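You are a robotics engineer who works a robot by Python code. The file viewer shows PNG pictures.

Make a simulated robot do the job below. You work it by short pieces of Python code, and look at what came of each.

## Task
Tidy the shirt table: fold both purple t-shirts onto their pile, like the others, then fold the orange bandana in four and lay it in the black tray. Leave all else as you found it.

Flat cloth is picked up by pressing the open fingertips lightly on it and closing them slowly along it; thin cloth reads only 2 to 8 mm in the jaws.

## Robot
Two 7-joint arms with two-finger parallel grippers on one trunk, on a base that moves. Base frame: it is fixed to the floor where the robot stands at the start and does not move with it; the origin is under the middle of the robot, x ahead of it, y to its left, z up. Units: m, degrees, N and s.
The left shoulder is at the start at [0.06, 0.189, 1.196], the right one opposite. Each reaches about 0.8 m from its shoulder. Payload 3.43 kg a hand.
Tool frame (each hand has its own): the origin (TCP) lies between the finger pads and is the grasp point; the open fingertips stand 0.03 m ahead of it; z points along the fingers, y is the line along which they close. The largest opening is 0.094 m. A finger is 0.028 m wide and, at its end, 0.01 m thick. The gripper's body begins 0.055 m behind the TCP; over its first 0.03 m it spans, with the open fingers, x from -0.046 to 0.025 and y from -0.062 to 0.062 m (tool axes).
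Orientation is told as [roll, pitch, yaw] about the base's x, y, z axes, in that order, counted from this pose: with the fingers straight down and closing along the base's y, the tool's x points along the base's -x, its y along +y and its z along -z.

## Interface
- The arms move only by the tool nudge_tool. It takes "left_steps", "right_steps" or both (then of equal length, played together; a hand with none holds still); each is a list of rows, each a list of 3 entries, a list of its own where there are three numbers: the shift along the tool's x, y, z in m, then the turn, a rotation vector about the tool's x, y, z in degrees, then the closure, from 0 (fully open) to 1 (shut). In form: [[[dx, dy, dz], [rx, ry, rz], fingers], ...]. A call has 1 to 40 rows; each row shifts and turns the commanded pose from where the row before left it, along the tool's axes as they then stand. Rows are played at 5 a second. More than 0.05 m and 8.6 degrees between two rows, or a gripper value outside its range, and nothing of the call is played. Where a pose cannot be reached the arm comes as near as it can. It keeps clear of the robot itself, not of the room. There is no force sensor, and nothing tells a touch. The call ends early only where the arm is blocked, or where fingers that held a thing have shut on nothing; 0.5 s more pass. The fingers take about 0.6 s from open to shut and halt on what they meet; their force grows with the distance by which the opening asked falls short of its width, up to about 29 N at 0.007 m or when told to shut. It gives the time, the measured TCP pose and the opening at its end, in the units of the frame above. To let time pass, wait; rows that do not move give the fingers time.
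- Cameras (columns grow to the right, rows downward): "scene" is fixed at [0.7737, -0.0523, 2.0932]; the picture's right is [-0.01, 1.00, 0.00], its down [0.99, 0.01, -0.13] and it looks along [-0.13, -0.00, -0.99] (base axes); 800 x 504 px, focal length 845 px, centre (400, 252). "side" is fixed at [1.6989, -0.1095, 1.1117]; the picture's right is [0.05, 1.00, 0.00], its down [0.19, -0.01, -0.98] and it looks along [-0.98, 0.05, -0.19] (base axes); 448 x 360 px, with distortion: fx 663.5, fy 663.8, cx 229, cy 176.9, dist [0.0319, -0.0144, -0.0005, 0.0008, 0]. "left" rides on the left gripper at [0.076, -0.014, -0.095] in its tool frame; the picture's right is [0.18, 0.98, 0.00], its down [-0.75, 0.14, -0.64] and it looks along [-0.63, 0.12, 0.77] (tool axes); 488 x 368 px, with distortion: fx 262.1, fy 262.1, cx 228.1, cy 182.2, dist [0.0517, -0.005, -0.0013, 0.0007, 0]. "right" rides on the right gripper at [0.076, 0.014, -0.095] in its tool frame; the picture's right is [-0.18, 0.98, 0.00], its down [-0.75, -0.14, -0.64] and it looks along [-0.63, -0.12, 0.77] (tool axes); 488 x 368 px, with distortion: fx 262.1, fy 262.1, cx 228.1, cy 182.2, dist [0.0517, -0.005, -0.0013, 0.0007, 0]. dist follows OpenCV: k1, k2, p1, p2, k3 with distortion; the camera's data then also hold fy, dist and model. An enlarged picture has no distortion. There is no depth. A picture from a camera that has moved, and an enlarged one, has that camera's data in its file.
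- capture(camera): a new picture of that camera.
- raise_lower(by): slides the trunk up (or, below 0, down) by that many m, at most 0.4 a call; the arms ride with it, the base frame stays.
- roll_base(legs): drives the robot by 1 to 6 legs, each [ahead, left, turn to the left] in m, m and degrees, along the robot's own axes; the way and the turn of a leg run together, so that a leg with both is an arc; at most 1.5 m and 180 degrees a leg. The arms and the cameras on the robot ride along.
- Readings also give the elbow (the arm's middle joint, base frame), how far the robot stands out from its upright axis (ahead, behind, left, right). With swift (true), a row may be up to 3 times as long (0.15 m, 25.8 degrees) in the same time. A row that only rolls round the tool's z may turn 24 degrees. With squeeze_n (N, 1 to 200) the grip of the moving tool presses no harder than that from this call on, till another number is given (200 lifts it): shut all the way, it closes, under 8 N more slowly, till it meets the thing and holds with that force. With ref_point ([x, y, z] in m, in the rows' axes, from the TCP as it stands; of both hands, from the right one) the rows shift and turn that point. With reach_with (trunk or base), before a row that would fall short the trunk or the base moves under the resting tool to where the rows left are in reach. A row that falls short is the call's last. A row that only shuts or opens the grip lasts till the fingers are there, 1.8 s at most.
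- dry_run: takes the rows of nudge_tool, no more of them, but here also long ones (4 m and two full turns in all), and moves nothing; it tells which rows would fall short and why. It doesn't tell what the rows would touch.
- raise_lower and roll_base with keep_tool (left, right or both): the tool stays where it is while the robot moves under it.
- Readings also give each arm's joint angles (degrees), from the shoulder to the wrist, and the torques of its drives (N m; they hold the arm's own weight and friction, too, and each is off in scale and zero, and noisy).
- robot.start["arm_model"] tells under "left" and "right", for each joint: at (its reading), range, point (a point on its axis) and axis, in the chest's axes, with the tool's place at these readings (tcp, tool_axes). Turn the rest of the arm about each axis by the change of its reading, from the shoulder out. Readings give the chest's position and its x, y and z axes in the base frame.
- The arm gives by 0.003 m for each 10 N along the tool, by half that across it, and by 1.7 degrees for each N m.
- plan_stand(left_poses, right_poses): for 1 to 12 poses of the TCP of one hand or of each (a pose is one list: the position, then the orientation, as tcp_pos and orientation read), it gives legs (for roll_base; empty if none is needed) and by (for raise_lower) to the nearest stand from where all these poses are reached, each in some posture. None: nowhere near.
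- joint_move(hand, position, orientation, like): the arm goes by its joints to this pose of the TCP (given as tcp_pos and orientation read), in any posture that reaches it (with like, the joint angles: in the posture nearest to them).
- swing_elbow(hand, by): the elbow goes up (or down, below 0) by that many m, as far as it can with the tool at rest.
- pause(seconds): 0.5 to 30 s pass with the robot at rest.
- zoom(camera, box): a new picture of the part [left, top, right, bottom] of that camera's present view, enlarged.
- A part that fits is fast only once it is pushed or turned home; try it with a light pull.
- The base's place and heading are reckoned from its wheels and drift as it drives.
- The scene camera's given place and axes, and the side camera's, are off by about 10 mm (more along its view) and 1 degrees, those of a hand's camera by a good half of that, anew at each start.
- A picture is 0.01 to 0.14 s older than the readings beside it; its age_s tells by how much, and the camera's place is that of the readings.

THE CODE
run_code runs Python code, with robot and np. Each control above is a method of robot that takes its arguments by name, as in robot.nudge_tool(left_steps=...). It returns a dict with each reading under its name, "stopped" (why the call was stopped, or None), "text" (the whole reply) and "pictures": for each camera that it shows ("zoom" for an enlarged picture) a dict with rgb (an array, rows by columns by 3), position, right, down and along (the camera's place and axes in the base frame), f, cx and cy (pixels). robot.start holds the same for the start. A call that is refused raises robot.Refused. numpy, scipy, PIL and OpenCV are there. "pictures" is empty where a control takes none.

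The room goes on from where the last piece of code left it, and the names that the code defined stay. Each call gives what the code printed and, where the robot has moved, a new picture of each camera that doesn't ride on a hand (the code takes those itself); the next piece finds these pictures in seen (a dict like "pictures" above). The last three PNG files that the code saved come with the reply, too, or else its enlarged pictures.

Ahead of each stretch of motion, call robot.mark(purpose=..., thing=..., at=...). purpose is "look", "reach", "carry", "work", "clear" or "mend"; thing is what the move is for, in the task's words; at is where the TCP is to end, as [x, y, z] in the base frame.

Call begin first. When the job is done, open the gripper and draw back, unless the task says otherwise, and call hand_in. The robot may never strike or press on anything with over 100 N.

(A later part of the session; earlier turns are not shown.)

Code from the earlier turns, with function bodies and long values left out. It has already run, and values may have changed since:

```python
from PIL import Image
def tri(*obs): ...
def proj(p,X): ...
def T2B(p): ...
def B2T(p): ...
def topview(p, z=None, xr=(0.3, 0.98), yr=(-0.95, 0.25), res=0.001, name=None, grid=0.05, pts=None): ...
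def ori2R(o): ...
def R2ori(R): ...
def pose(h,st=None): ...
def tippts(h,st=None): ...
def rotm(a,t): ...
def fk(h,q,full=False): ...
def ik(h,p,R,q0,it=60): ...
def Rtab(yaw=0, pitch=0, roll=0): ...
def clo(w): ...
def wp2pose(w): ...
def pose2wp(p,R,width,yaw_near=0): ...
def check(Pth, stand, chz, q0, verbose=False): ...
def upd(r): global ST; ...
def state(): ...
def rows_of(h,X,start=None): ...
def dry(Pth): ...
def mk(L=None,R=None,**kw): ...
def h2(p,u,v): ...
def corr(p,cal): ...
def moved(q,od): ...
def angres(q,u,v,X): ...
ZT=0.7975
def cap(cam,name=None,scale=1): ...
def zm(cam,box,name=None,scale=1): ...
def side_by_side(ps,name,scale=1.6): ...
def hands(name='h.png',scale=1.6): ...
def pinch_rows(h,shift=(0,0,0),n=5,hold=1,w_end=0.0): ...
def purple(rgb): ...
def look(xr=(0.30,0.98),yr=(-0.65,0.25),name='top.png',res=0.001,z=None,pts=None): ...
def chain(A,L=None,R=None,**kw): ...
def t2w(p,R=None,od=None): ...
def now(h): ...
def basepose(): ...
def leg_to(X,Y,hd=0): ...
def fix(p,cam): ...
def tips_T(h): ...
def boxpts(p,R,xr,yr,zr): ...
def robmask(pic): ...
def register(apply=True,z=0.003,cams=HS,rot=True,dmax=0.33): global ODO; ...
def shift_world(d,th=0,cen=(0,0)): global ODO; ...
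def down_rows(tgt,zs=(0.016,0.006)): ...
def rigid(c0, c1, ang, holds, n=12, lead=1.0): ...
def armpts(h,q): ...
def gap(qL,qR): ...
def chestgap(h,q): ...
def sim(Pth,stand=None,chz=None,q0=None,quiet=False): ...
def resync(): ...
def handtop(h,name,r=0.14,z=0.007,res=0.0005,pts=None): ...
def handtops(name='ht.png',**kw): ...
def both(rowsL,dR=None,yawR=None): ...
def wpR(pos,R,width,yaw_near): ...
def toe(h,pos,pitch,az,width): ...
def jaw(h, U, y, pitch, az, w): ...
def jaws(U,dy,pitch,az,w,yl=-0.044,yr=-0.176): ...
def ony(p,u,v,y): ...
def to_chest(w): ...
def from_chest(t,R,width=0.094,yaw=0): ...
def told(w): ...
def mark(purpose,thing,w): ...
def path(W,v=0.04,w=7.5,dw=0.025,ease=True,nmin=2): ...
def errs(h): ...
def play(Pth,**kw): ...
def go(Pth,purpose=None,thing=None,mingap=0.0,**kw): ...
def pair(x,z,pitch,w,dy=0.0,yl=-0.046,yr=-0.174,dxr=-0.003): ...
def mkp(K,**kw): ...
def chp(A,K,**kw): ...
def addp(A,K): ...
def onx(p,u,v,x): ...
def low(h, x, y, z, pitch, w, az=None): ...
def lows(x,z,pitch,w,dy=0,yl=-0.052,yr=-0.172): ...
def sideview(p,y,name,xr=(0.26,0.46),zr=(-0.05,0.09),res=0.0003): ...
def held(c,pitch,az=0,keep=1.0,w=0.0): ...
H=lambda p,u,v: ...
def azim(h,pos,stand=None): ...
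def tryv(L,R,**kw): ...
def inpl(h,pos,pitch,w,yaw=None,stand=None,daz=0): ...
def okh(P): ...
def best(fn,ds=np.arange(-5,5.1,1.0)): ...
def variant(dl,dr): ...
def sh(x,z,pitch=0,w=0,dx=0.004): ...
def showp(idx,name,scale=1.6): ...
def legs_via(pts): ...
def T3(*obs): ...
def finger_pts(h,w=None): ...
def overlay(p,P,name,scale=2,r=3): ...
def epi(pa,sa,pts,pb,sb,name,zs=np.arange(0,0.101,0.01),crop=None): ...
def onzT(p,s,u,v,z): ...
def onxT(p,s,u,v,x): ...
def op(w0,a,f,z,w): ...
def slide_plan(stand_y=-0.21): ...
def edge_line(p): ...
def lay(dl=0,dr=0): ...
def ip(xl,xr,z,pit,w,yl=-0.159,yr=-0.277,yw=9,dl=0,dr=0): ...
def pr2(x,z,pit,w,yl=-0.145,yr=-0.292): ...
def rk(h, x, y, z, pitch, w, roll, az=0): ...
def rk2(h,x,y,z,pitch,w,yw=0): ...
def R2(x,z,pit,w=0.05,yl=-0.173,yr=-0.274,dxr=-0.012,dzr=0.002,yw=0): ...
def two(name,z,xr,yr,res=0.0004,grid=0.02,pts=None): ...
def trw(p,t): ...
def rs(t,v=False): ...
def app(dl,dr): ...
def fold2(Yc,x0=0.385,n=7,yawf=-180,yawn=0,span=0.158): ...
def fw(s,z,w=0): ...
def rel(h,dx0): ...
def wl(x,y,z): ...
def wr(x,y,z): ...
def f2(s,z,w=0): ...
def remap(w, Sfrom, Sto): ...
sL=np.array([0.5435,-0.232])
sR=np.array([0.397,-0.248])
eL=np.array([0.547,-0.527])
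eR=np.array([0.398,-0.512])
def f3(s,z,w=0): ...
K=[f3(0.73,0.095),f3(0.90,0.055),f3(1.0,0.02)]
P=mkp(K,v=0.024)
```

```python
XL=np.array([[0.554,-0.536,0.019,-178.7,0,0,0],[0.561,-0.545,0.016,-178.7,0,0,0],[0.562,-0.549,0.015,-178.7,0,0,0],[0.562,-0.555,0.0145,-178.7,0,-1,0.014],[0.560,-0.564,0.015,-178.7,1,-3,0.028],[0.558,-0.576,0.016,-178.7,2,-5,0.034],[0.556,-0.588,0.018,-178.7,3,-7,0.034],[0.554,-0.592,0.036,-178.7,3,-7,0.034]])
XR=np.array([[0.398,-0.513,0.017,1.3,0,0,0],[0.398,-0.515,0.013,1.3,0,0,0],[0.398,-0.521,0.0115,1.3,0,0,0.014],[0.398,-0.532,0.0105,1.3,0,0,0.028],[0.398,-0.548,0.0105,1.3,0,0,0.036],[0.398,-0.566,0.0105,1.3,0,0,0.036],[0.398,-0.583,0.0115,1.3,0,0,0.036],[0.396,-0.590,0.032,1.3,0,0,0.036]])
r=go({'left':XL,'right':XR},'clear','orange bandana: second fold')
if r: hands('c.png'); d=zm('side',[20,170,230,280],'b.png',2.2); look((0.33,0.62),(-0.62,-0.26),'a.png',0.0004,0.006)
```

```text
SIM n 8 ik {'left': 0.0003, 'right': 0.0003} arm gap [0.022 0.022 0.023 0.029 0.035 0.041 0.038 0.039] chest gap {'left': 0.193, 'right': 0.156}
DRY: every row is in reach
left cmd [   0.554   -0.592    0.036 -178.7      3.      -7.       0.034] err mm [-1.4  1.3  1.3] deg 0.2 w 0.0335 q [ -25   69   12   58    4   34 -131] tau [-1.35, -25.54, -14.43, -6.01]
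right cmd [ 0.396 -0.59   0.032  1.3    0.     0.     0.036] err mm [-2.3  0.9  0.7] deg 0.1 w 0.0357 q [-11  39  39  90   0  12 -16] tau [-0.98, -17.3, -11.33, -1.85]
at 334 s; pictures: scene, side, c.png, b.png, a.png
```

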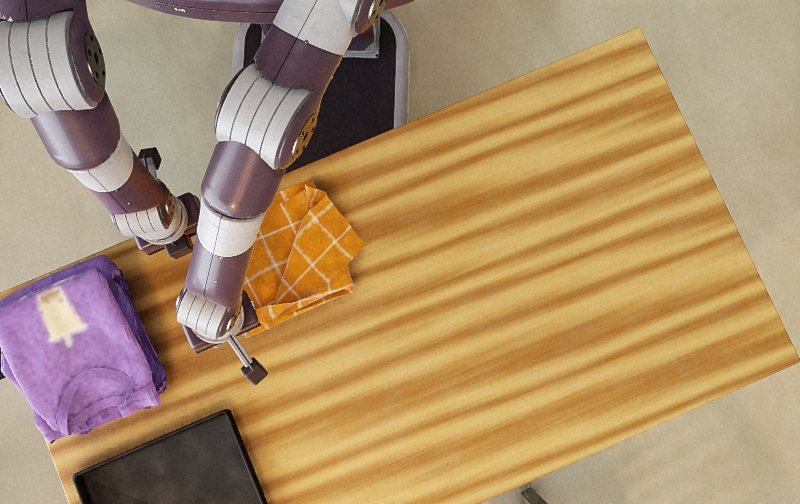

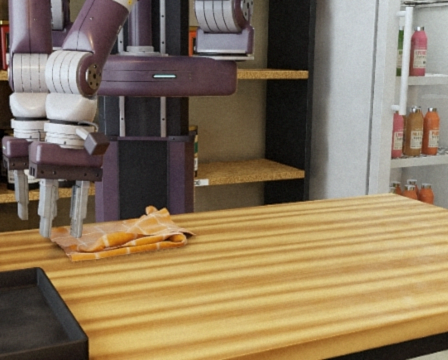

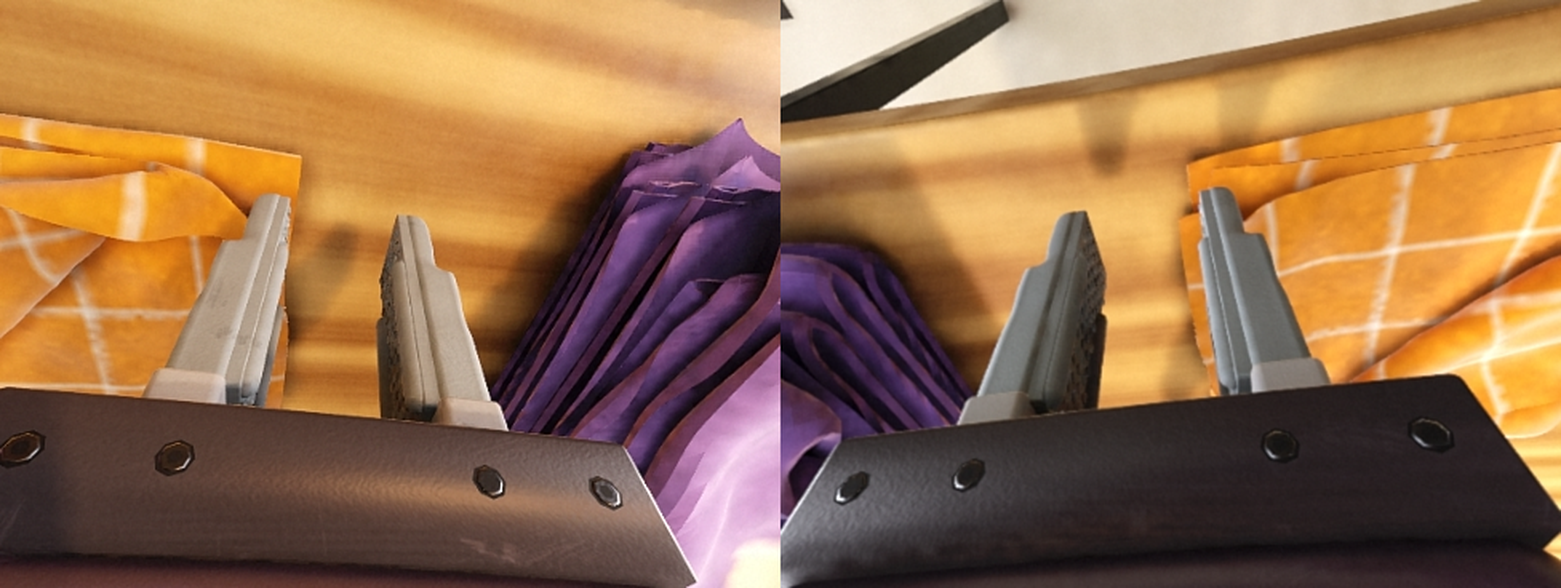

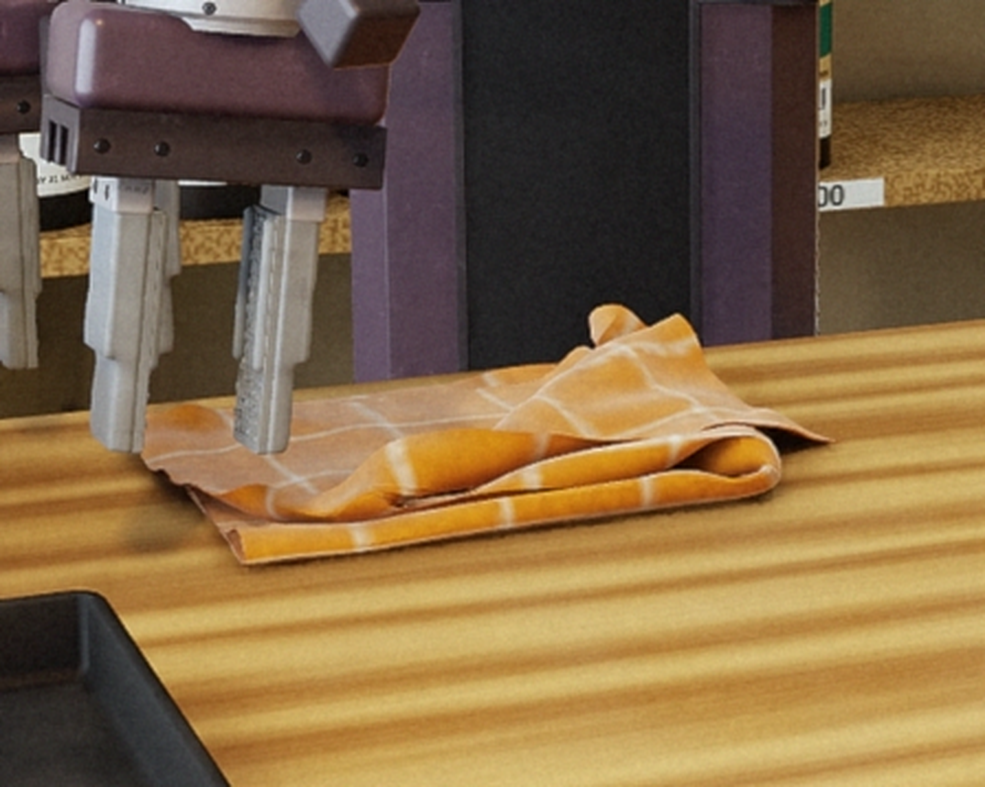

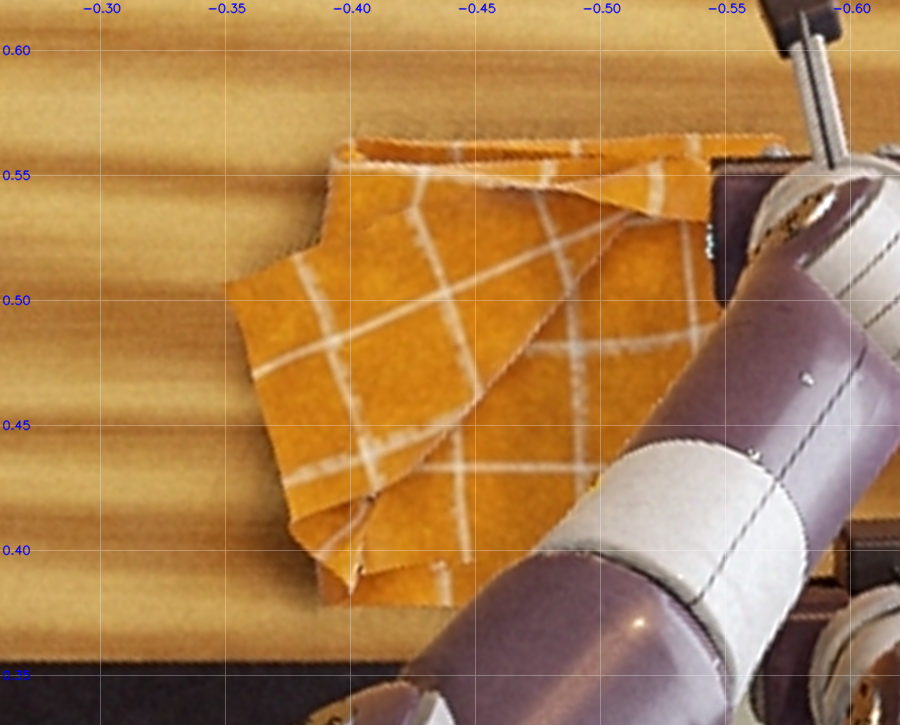

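```python
hov=[0.4985,-0.3645,0.038,-79,0,0,0.032]
K=[([0.545,-0.555,0.065,-165,2,-4,0.034],[0.375,-0.61,0.06,12,0,0,0.04]),
   ([0.515,-0.43,0.07,-115,0,0,0.032],[0.32,-0.655,0.085,45,0,0,0.05]),
   (hov,[0.285,-0.67,0.085,64,0,0,0.05])]
P=mkp(K,v=0.04,w=8.3)
r=go(P,'mend','orange bandana: loose corner of the outer layer')
if r:
    hands('c.png'); a=zm('left',[90,40,370,250],'b.png',2); handtop('left','a.png',r=0.09,z=0.005,res=0.00022)
```

```text
SIM n 14 ik {'left': 0.0002, 'right': 0.0002} arm gap [0.045 0.06  0.076 0.094 0.112 0.131 0.15  0.17  0.19  0.21  0.229 0.24
 0.251 0.252] chest gap {'left': 0.197, 'right': 0.149}
DRY: every row is in reach
left cmd [  0.498  -0.364   0.038 -79.     -0.     -0.      0.032] err mm [-2.3  1.   1.2] deg 0.1 w 0.0335 q [-10  41  33  96   0  10 -44] tau [-1.37, -18.11, -11.33, -2.88]
right cmd [ 0.285 -0.67   0.085 64.    -0.    -0.     0.05 ] err mm [-1.6  1.2  0.7] deg 0.3 w 0.0507 q [  10   22   43  108    2    7 -102] tau [-0.88, -13.7, -10.44, -1.48]
at 337 s; pictures: scene, side, c.png, b.png, a.png
```

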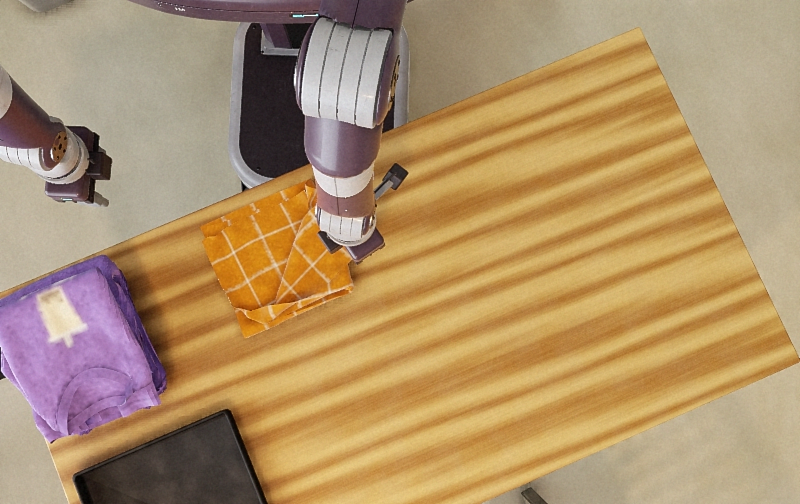

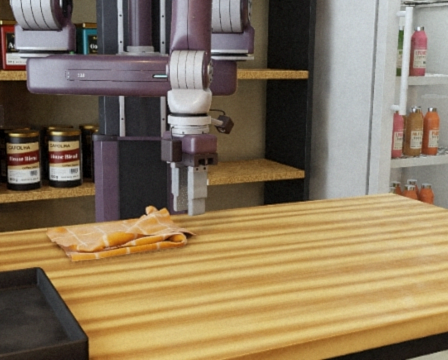

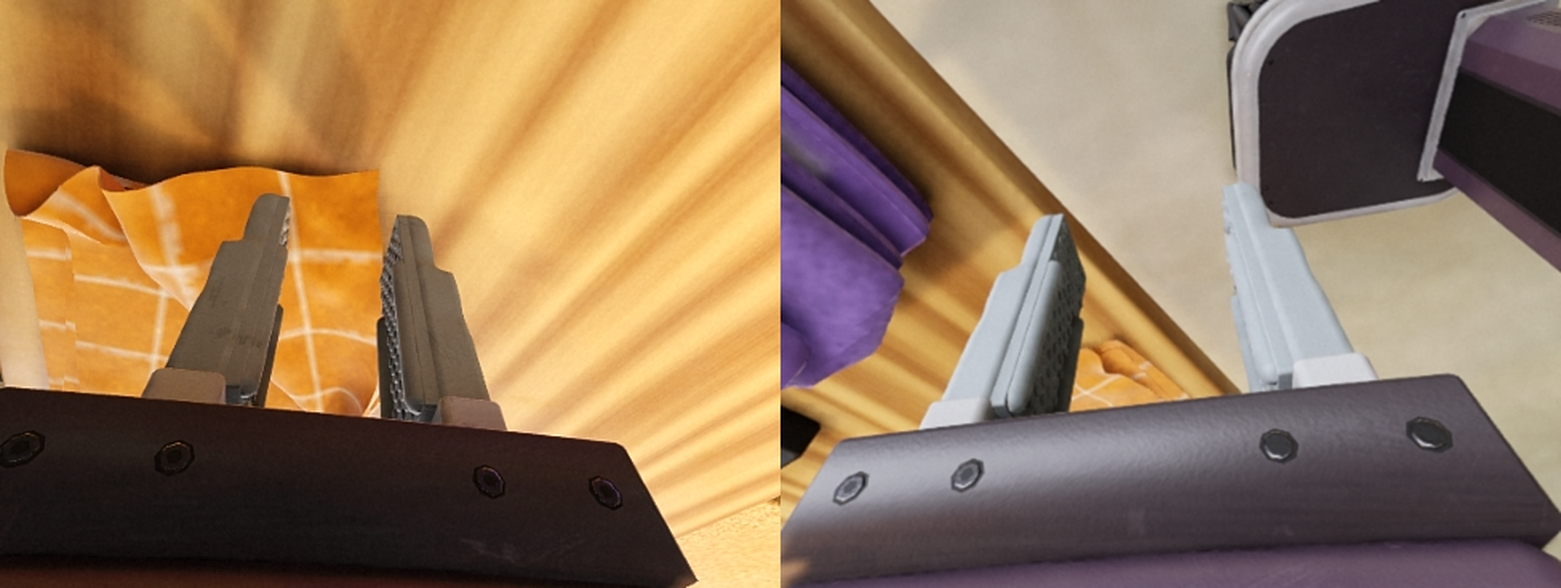

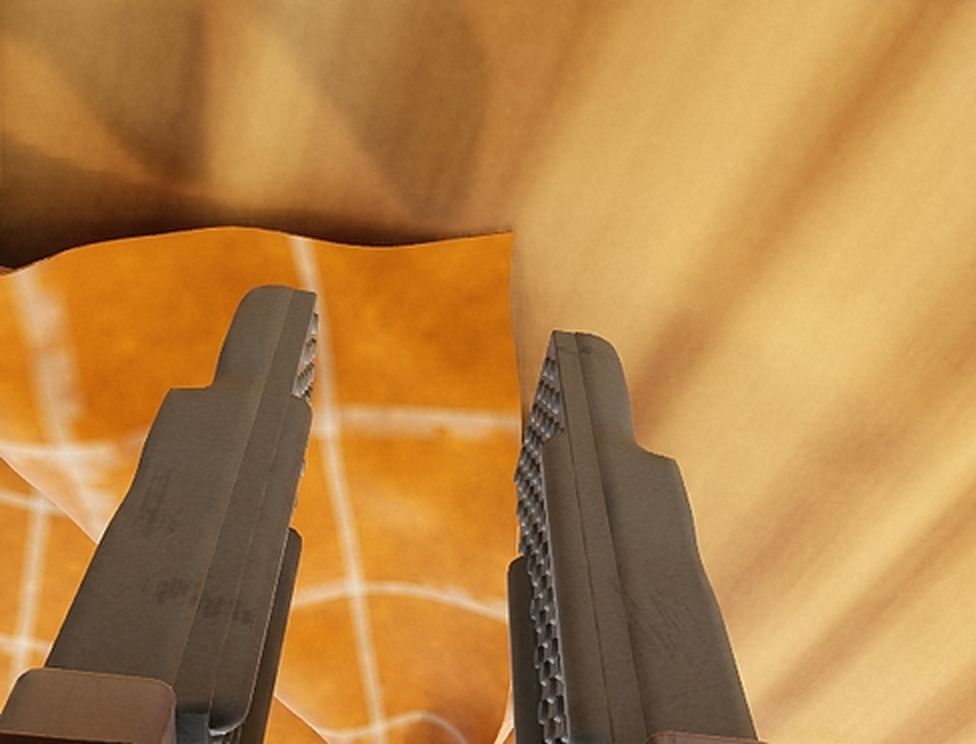

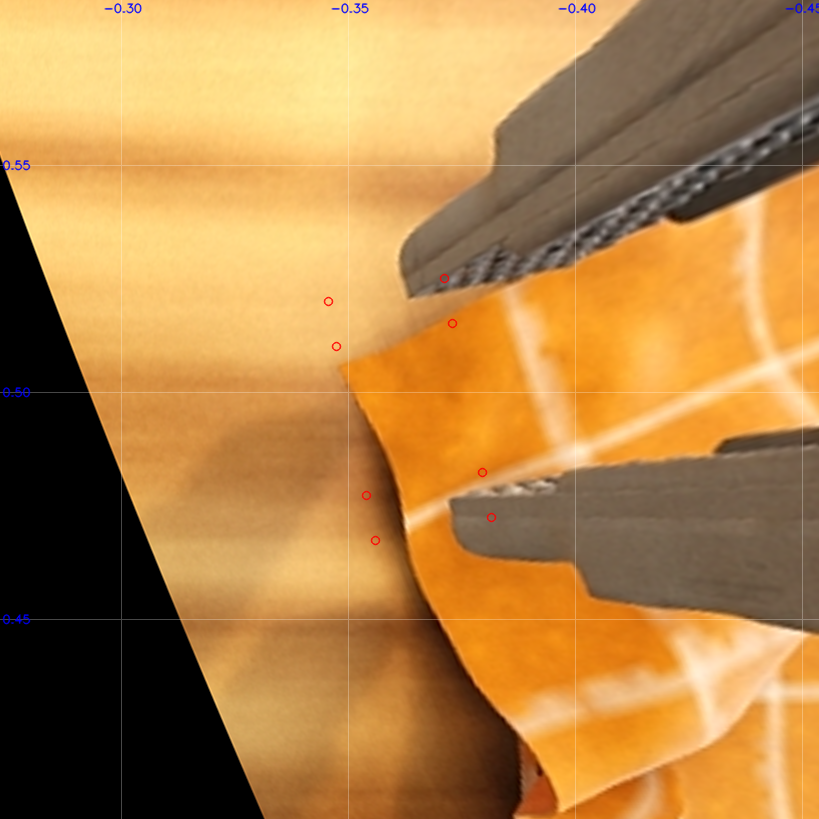

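```python
tL=[0.4915,-0.3665,-0.0003,-74,0,0,0.032]
r=go({'left':np.array(down_rows(tL,(0.024,0.012,0.004))+[tL])},'mend','orange bandana: loose corner of the outer layer')
a=zm('left',[130,50,330,200],'a.png',1.6)
aa=np.array([np.cos(np.radians(16)),np.sin(np.radians(16)),0])
PL=pinch_rows('left',shift=-0.009*aa,n=6,hold=1)
play({'left':PL[:3]})
a=zm('left',[130,50,330,200],'c.png',1.6)
```

```text
SIM n 5 ik {'left': 0.0002, 'right': 0.0001} arm gap [0.251 0.25  0.25  0.25  0.25 ] chest gap {'left': 0.189, 'right': 0.149}
DRY: every row is in reach
left cmd [  0.492  -0.366  -0.    -74.      0.      0.      0.032] err mm [-1.9  1.1  2.5] deg 0.2 w 0.0328 q [-11  47  34  93   0   6 -37] tau [-1.05, -16.6, -9.86, -2.31]
left cmd [  0.487  -0.368  -0.    -74.      0.      0.      0.016] err mm [-0.9  0.6  2.3] deg 0.5 w 0.0156 q [-11  46  34  93   1   6 -38] tau [-1.67, -16.03, -8.83, -1.47]
at 340 s; pictures: scene, side, a.png, c.png
```

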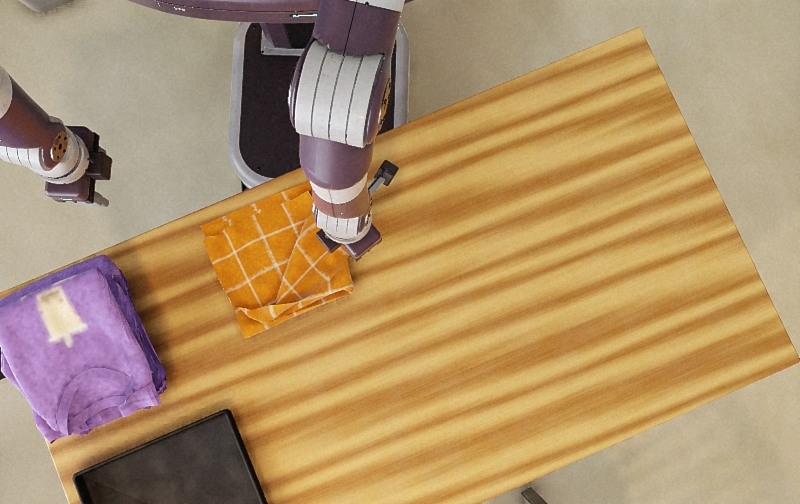

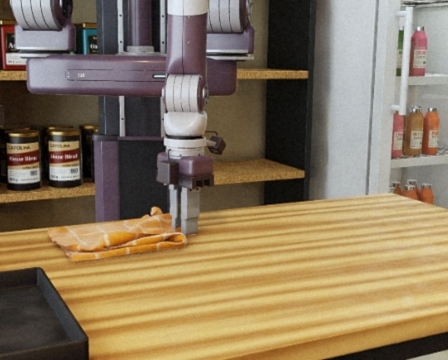

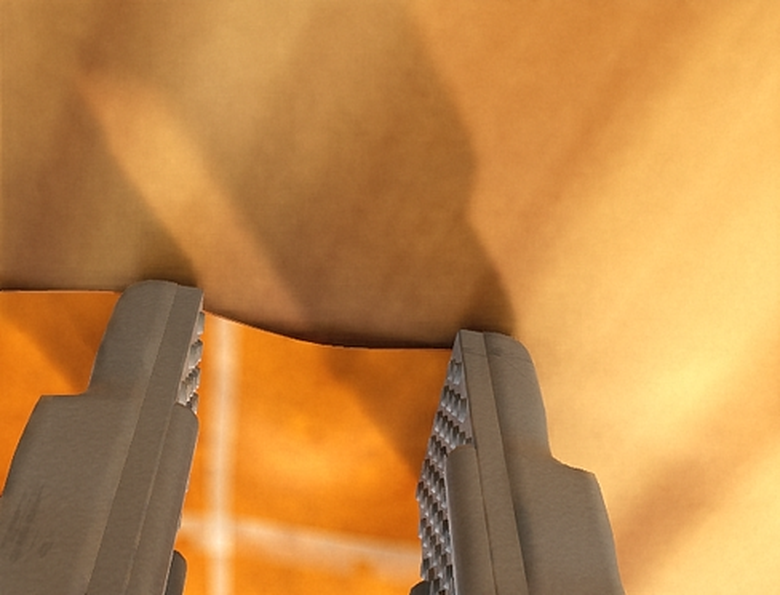

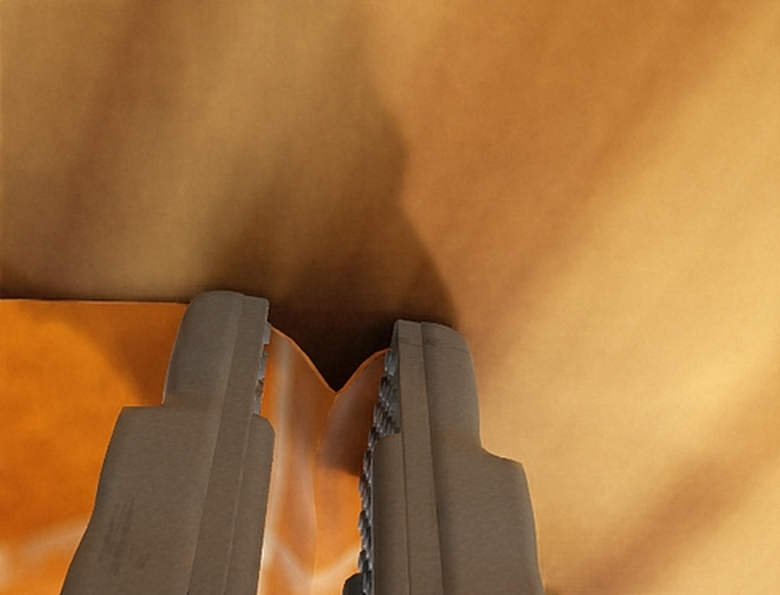

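```python
play({'left':PL[3:]})
sz=zm('scene',[185,165,385,350]); topview(sz,z=ZT+0.004,xr=(0.35,0.60),yr=(-0.61,-0.36),res=0.00027,name='a.png',grid=0.02)
a=zm('left',[130,50,330,200],'c.png',1.6)
```

```text
left cmd [  0.483  -0.369  -0.    -74.      0.      0.      0.   ] err mm [-1.3  1.2  2.5] deg 0.3 w 0.002 q [-12  46  35  93   2   6 -39] tau [-1.84, -17.19, -9.29, -1.37]
at 341 s; pictures: scene, side, a.png, c.png
```

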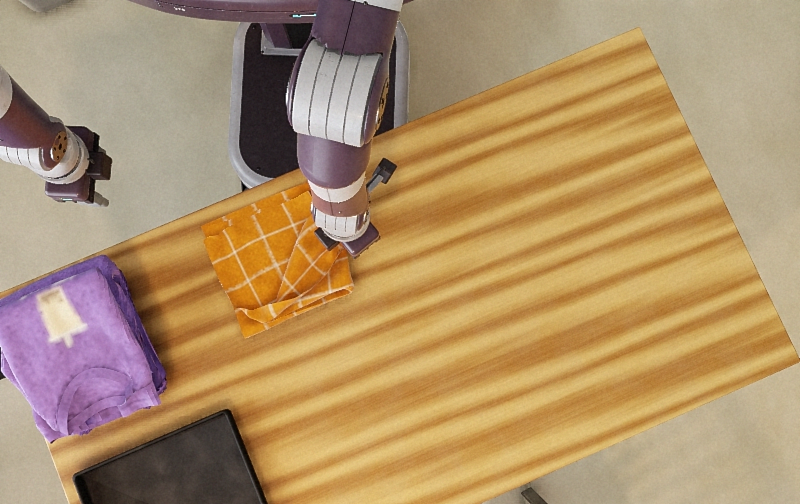

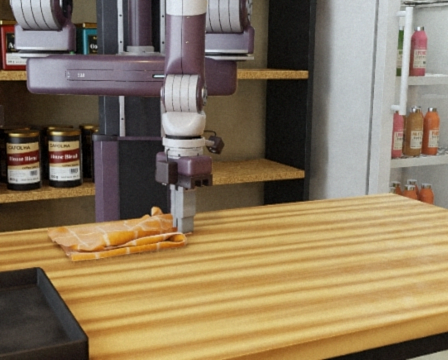

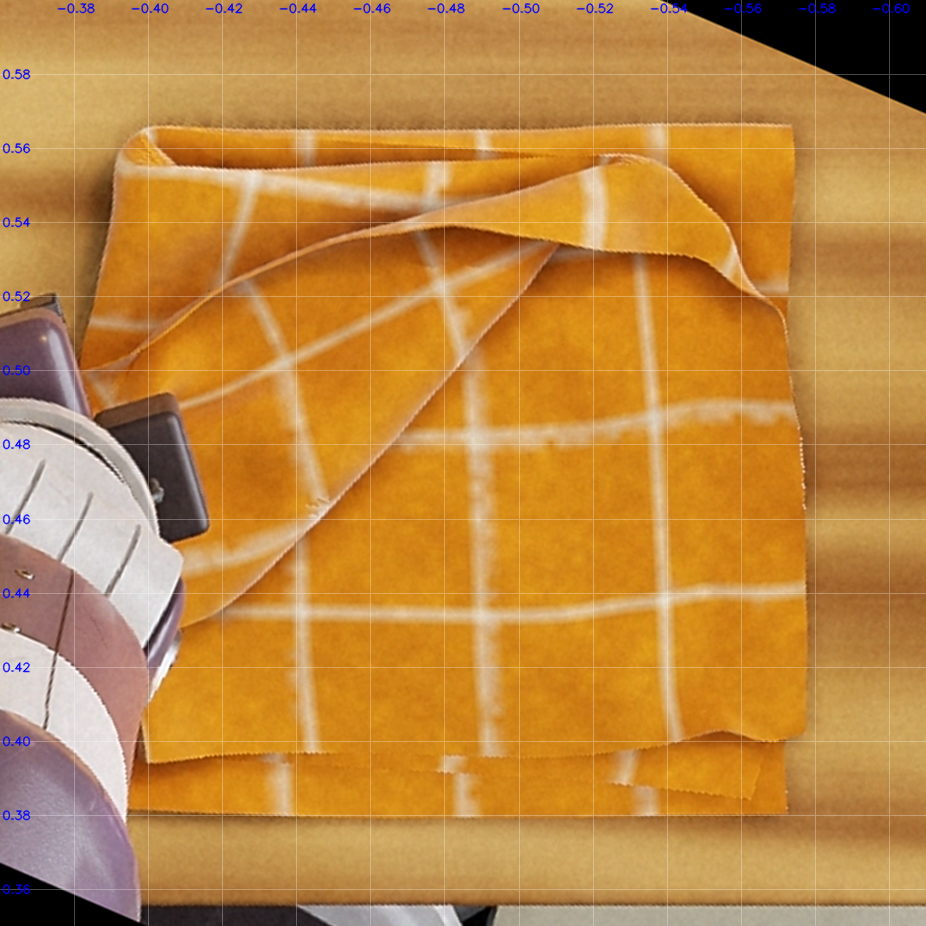

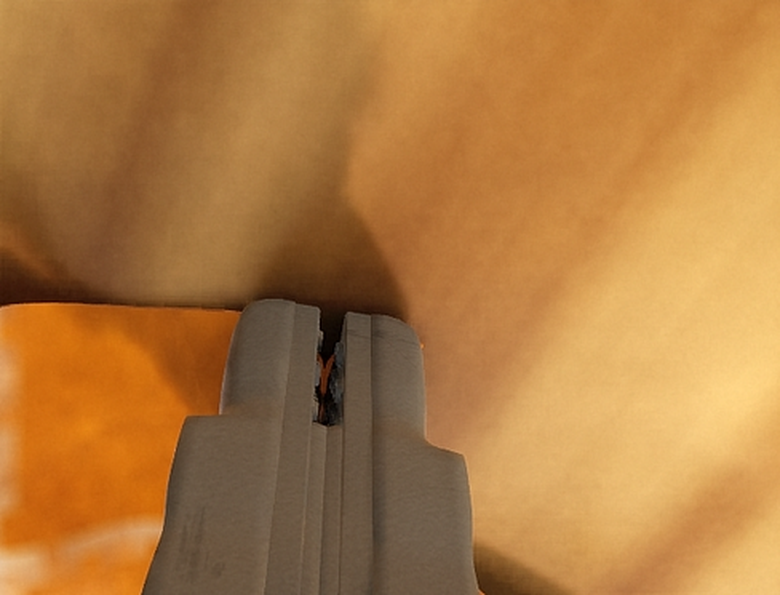

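```python
K=[[0.483,-0.377,0.035,-70,0,0,0],[0.470,-0.41,0.078,-56,0,0,0],[0.442,-0.457,0.098,-36,0,0,0],[0.409,-0.503,0.07,-15,0,0,0],[0.394,-0.525,0.036,-3,0,0,0],[0.392,-0.529,0.02,0,0,0,0]]
P=mk(L=K,v=0.024)
r=go(P,'work','orange bandana: second fold')
if r:
    a=zm('left',[60,40,400,260],'c.png',2); d=zm('side',[20,170,230,280],'b.png',2.2)
    sz=zm('scene',[185,165,385,350]); topview(sz,z=ZT+0.006,xr=(0.35,0.60),yr=(-0.61,-0.36),res=0.00027,name='a.png',grid=0.02)
```

```text
SIM n 13 ik {'left': 0.0002, 'right': 0.0001} arm gap [0.246 0.241 0.223 0.202 0.18  0.158 0.137 0.117 0.099 0.086 0.073 0.06
 0.059] chest gap {'left': 0.154, 'right': 0.149}
DRY: every row is in reach
left cmd [ 0.392 -0.529  0.02   0.    -0.    -0.     0.   ] err mm [-2.1  1.4  0.3] deg 0.3 w 0.002 q [-39  51  27  83   0  19  65] tau [-1.66, -22.26, -11.97, -3.42]
at 344 s; pictures: scene, side, c.png, b.png, a.png
```

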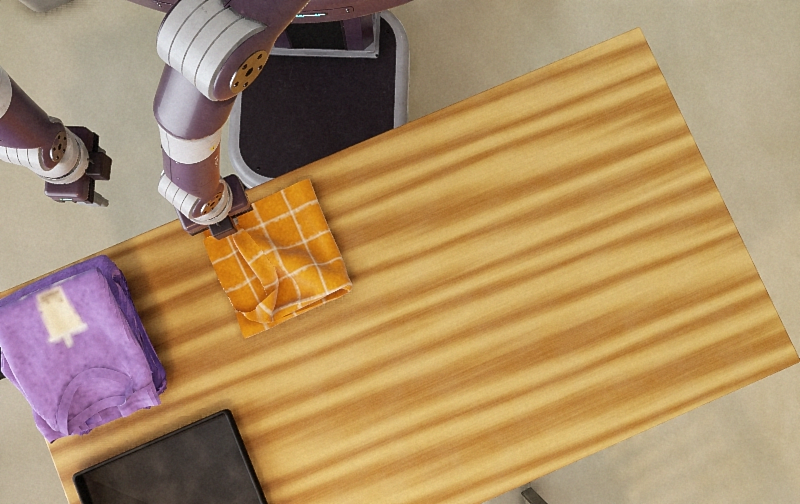

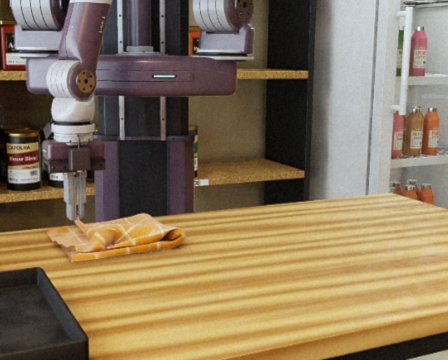

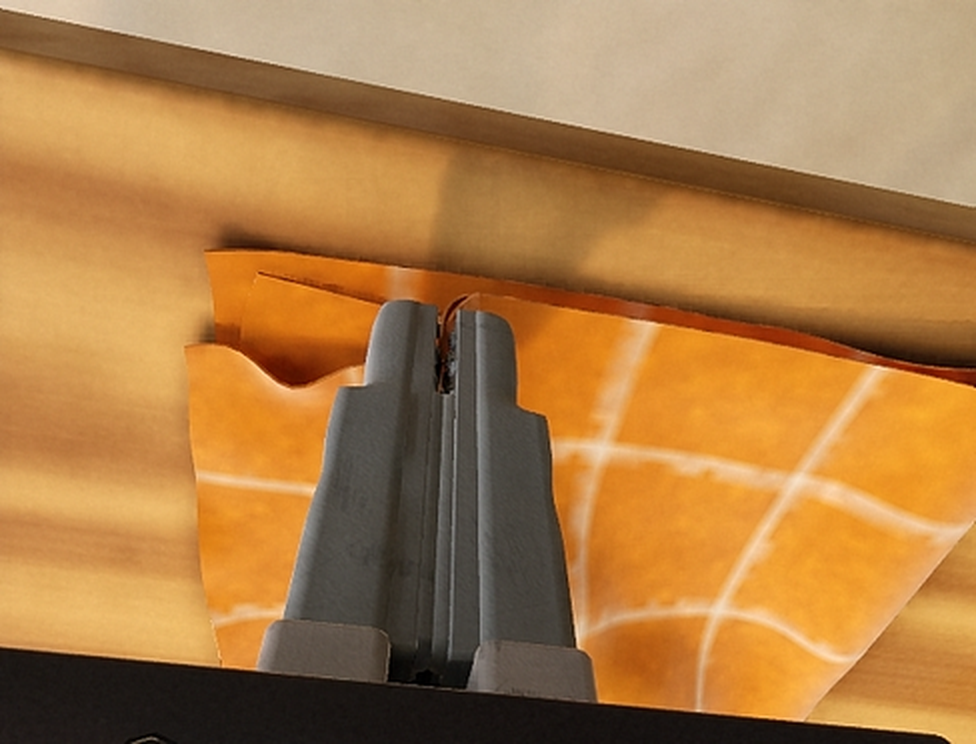

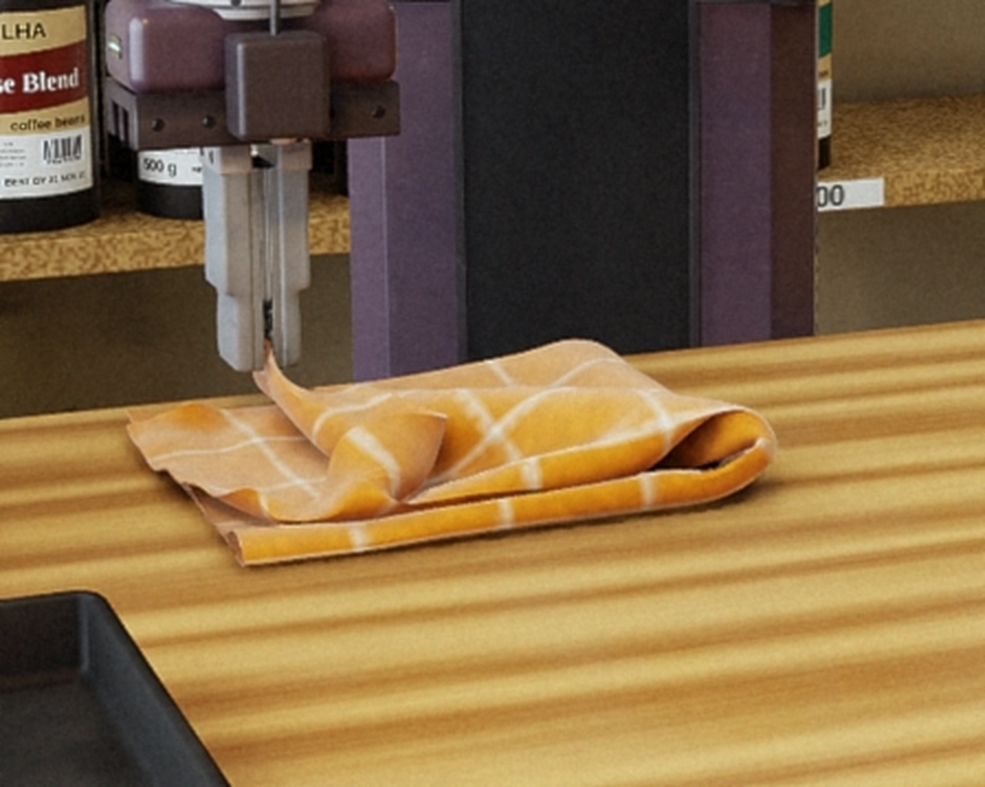

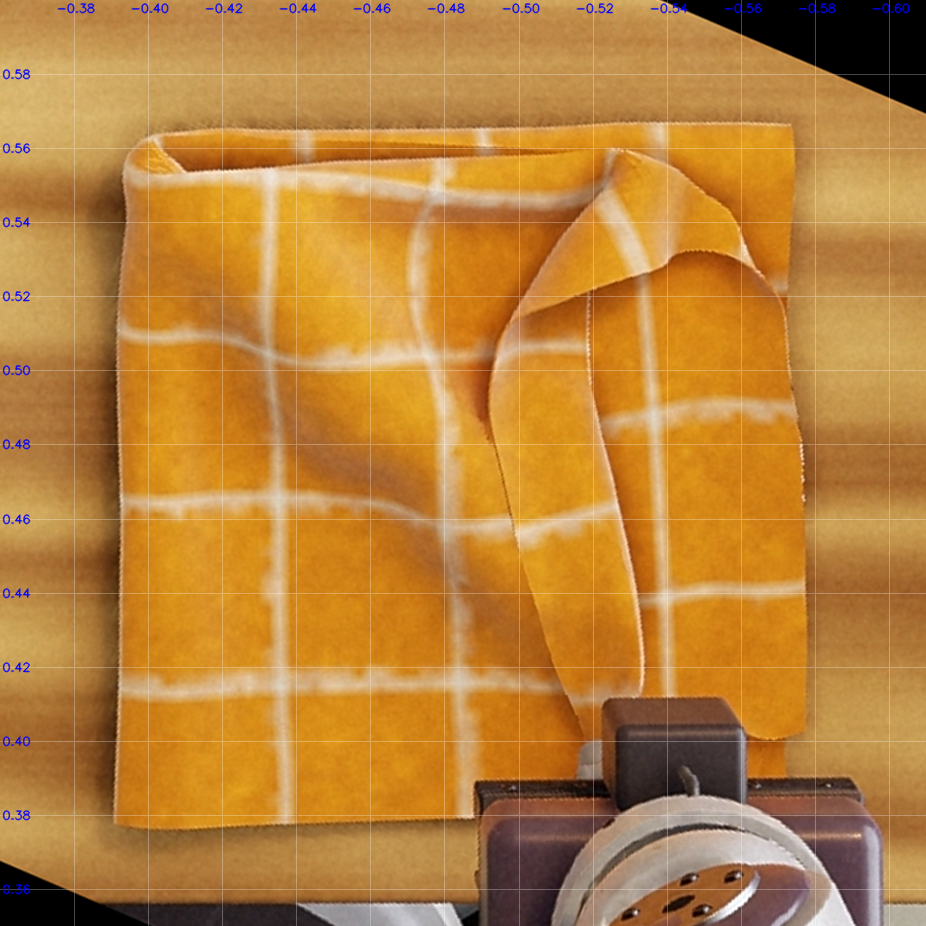

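```python
XL=np.array([[0.392,-0.531,0.014,0,0,0,0],[0.392,-0.538,0.012,0,0,0,0.014],[0.393,-0.549,0.011,0,0,0,0.028],[0.394,-0.565,0.0105,0,0,0,0.034],[0.395,-0.582,0.0115,0,0,0,0.034],[0.398,-0.588,0.03,0,0,0,0.034]])
r=go({'left':XL},'clear','orange bandana: second fold')
if r:
    a=zm('left',[60,40,400,260],'c.png',2); d=zm('side',[20,170,230,280],'b.png',2.2)
    sz=zm('scene',[185,165,385,350]); topview(sz,z=ZT+0.006,xr=(0.35,0.60),yr=(-0.61,-0.36),res=0.00027,name='a.png',grid=0.02)
```

```text
SIM n 6 ik {'left': 0.0003, 'right': 0.0001} arm gap [0.06  0.054 0.043 0.028 0.012 0.005] chest gap {'left': 0.165, 'right': 0.149}
DRY: every row is in reach
left cmd [ 0.398 -0.588  0.03   0.     0.     0.     0.034] err mm [-2.   1.1  1.7] deg 0.3 w 0.0335 q [-41  58  21  72   0  30  67] tau [-1.0, -22.49, -13.41, -4.96]
at 346 s; pictures: scene, side, c.png, b.png, a.png
```

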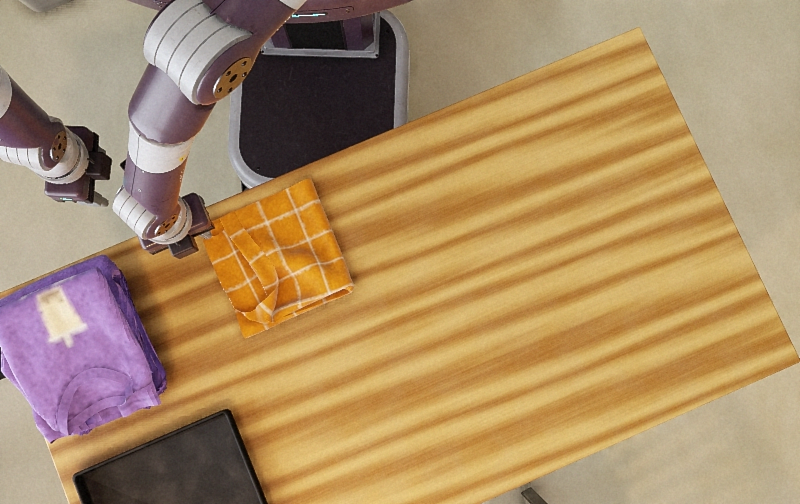

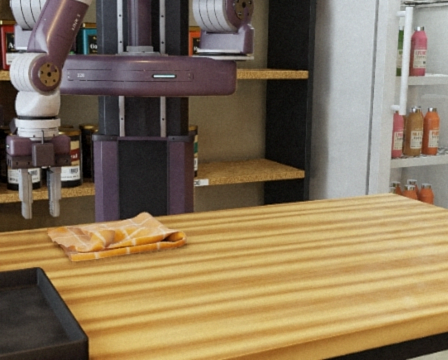

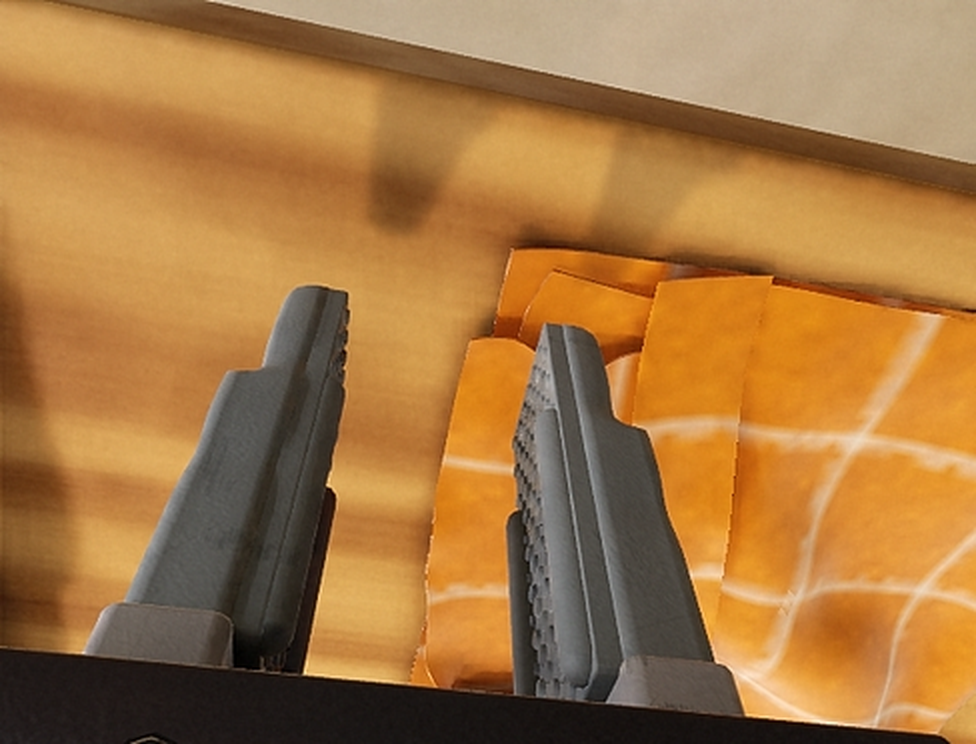

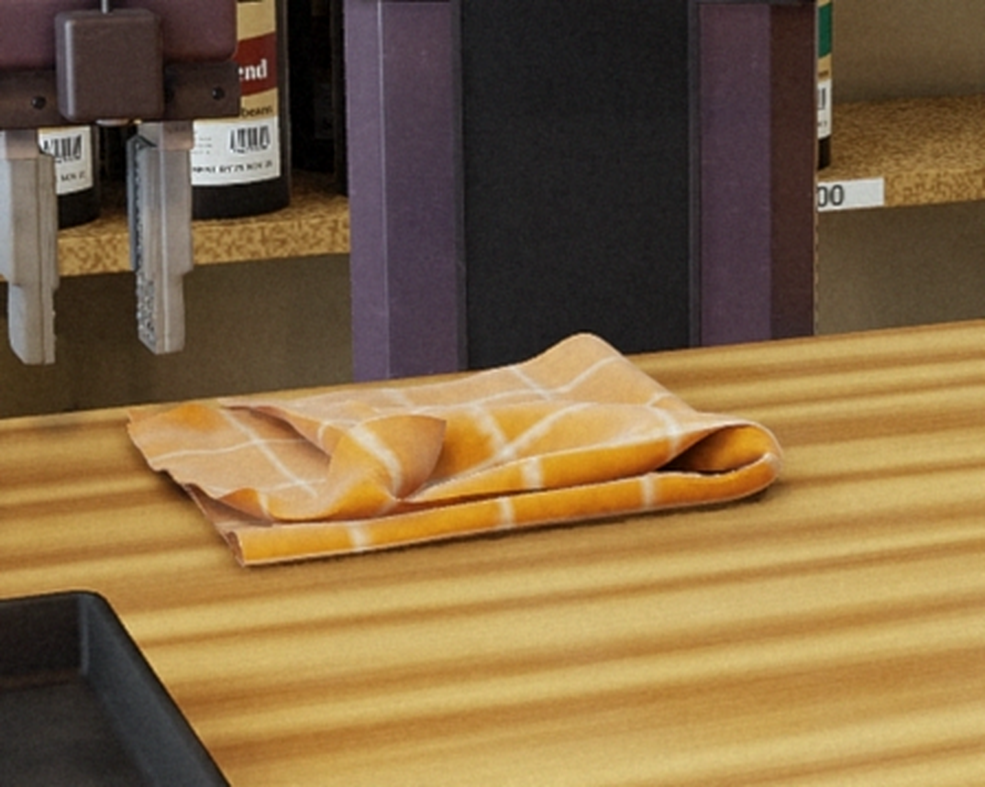

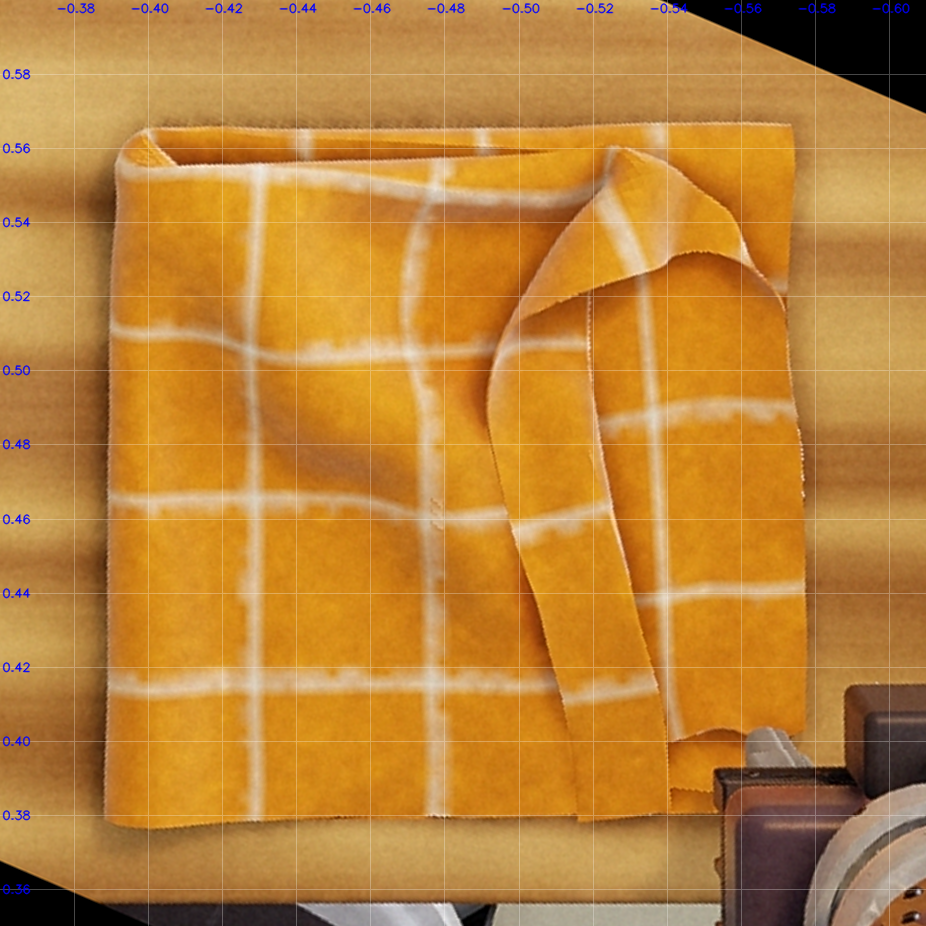

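```python
Image.fromarray(sz['rgb']).resize((sz['rgb'].shape[1]*2,sz['rgb'].shape[0]*2),Image.BICUBIC).save('a.png')
d=zm('side',[55,200,145,265],'b.png',2.5)
pl=cap('left'); a=zm('left',[200,150,400,290],'c.png',2)
```

```text
at 346 s; pictures: a.png, b.png, c.png
```

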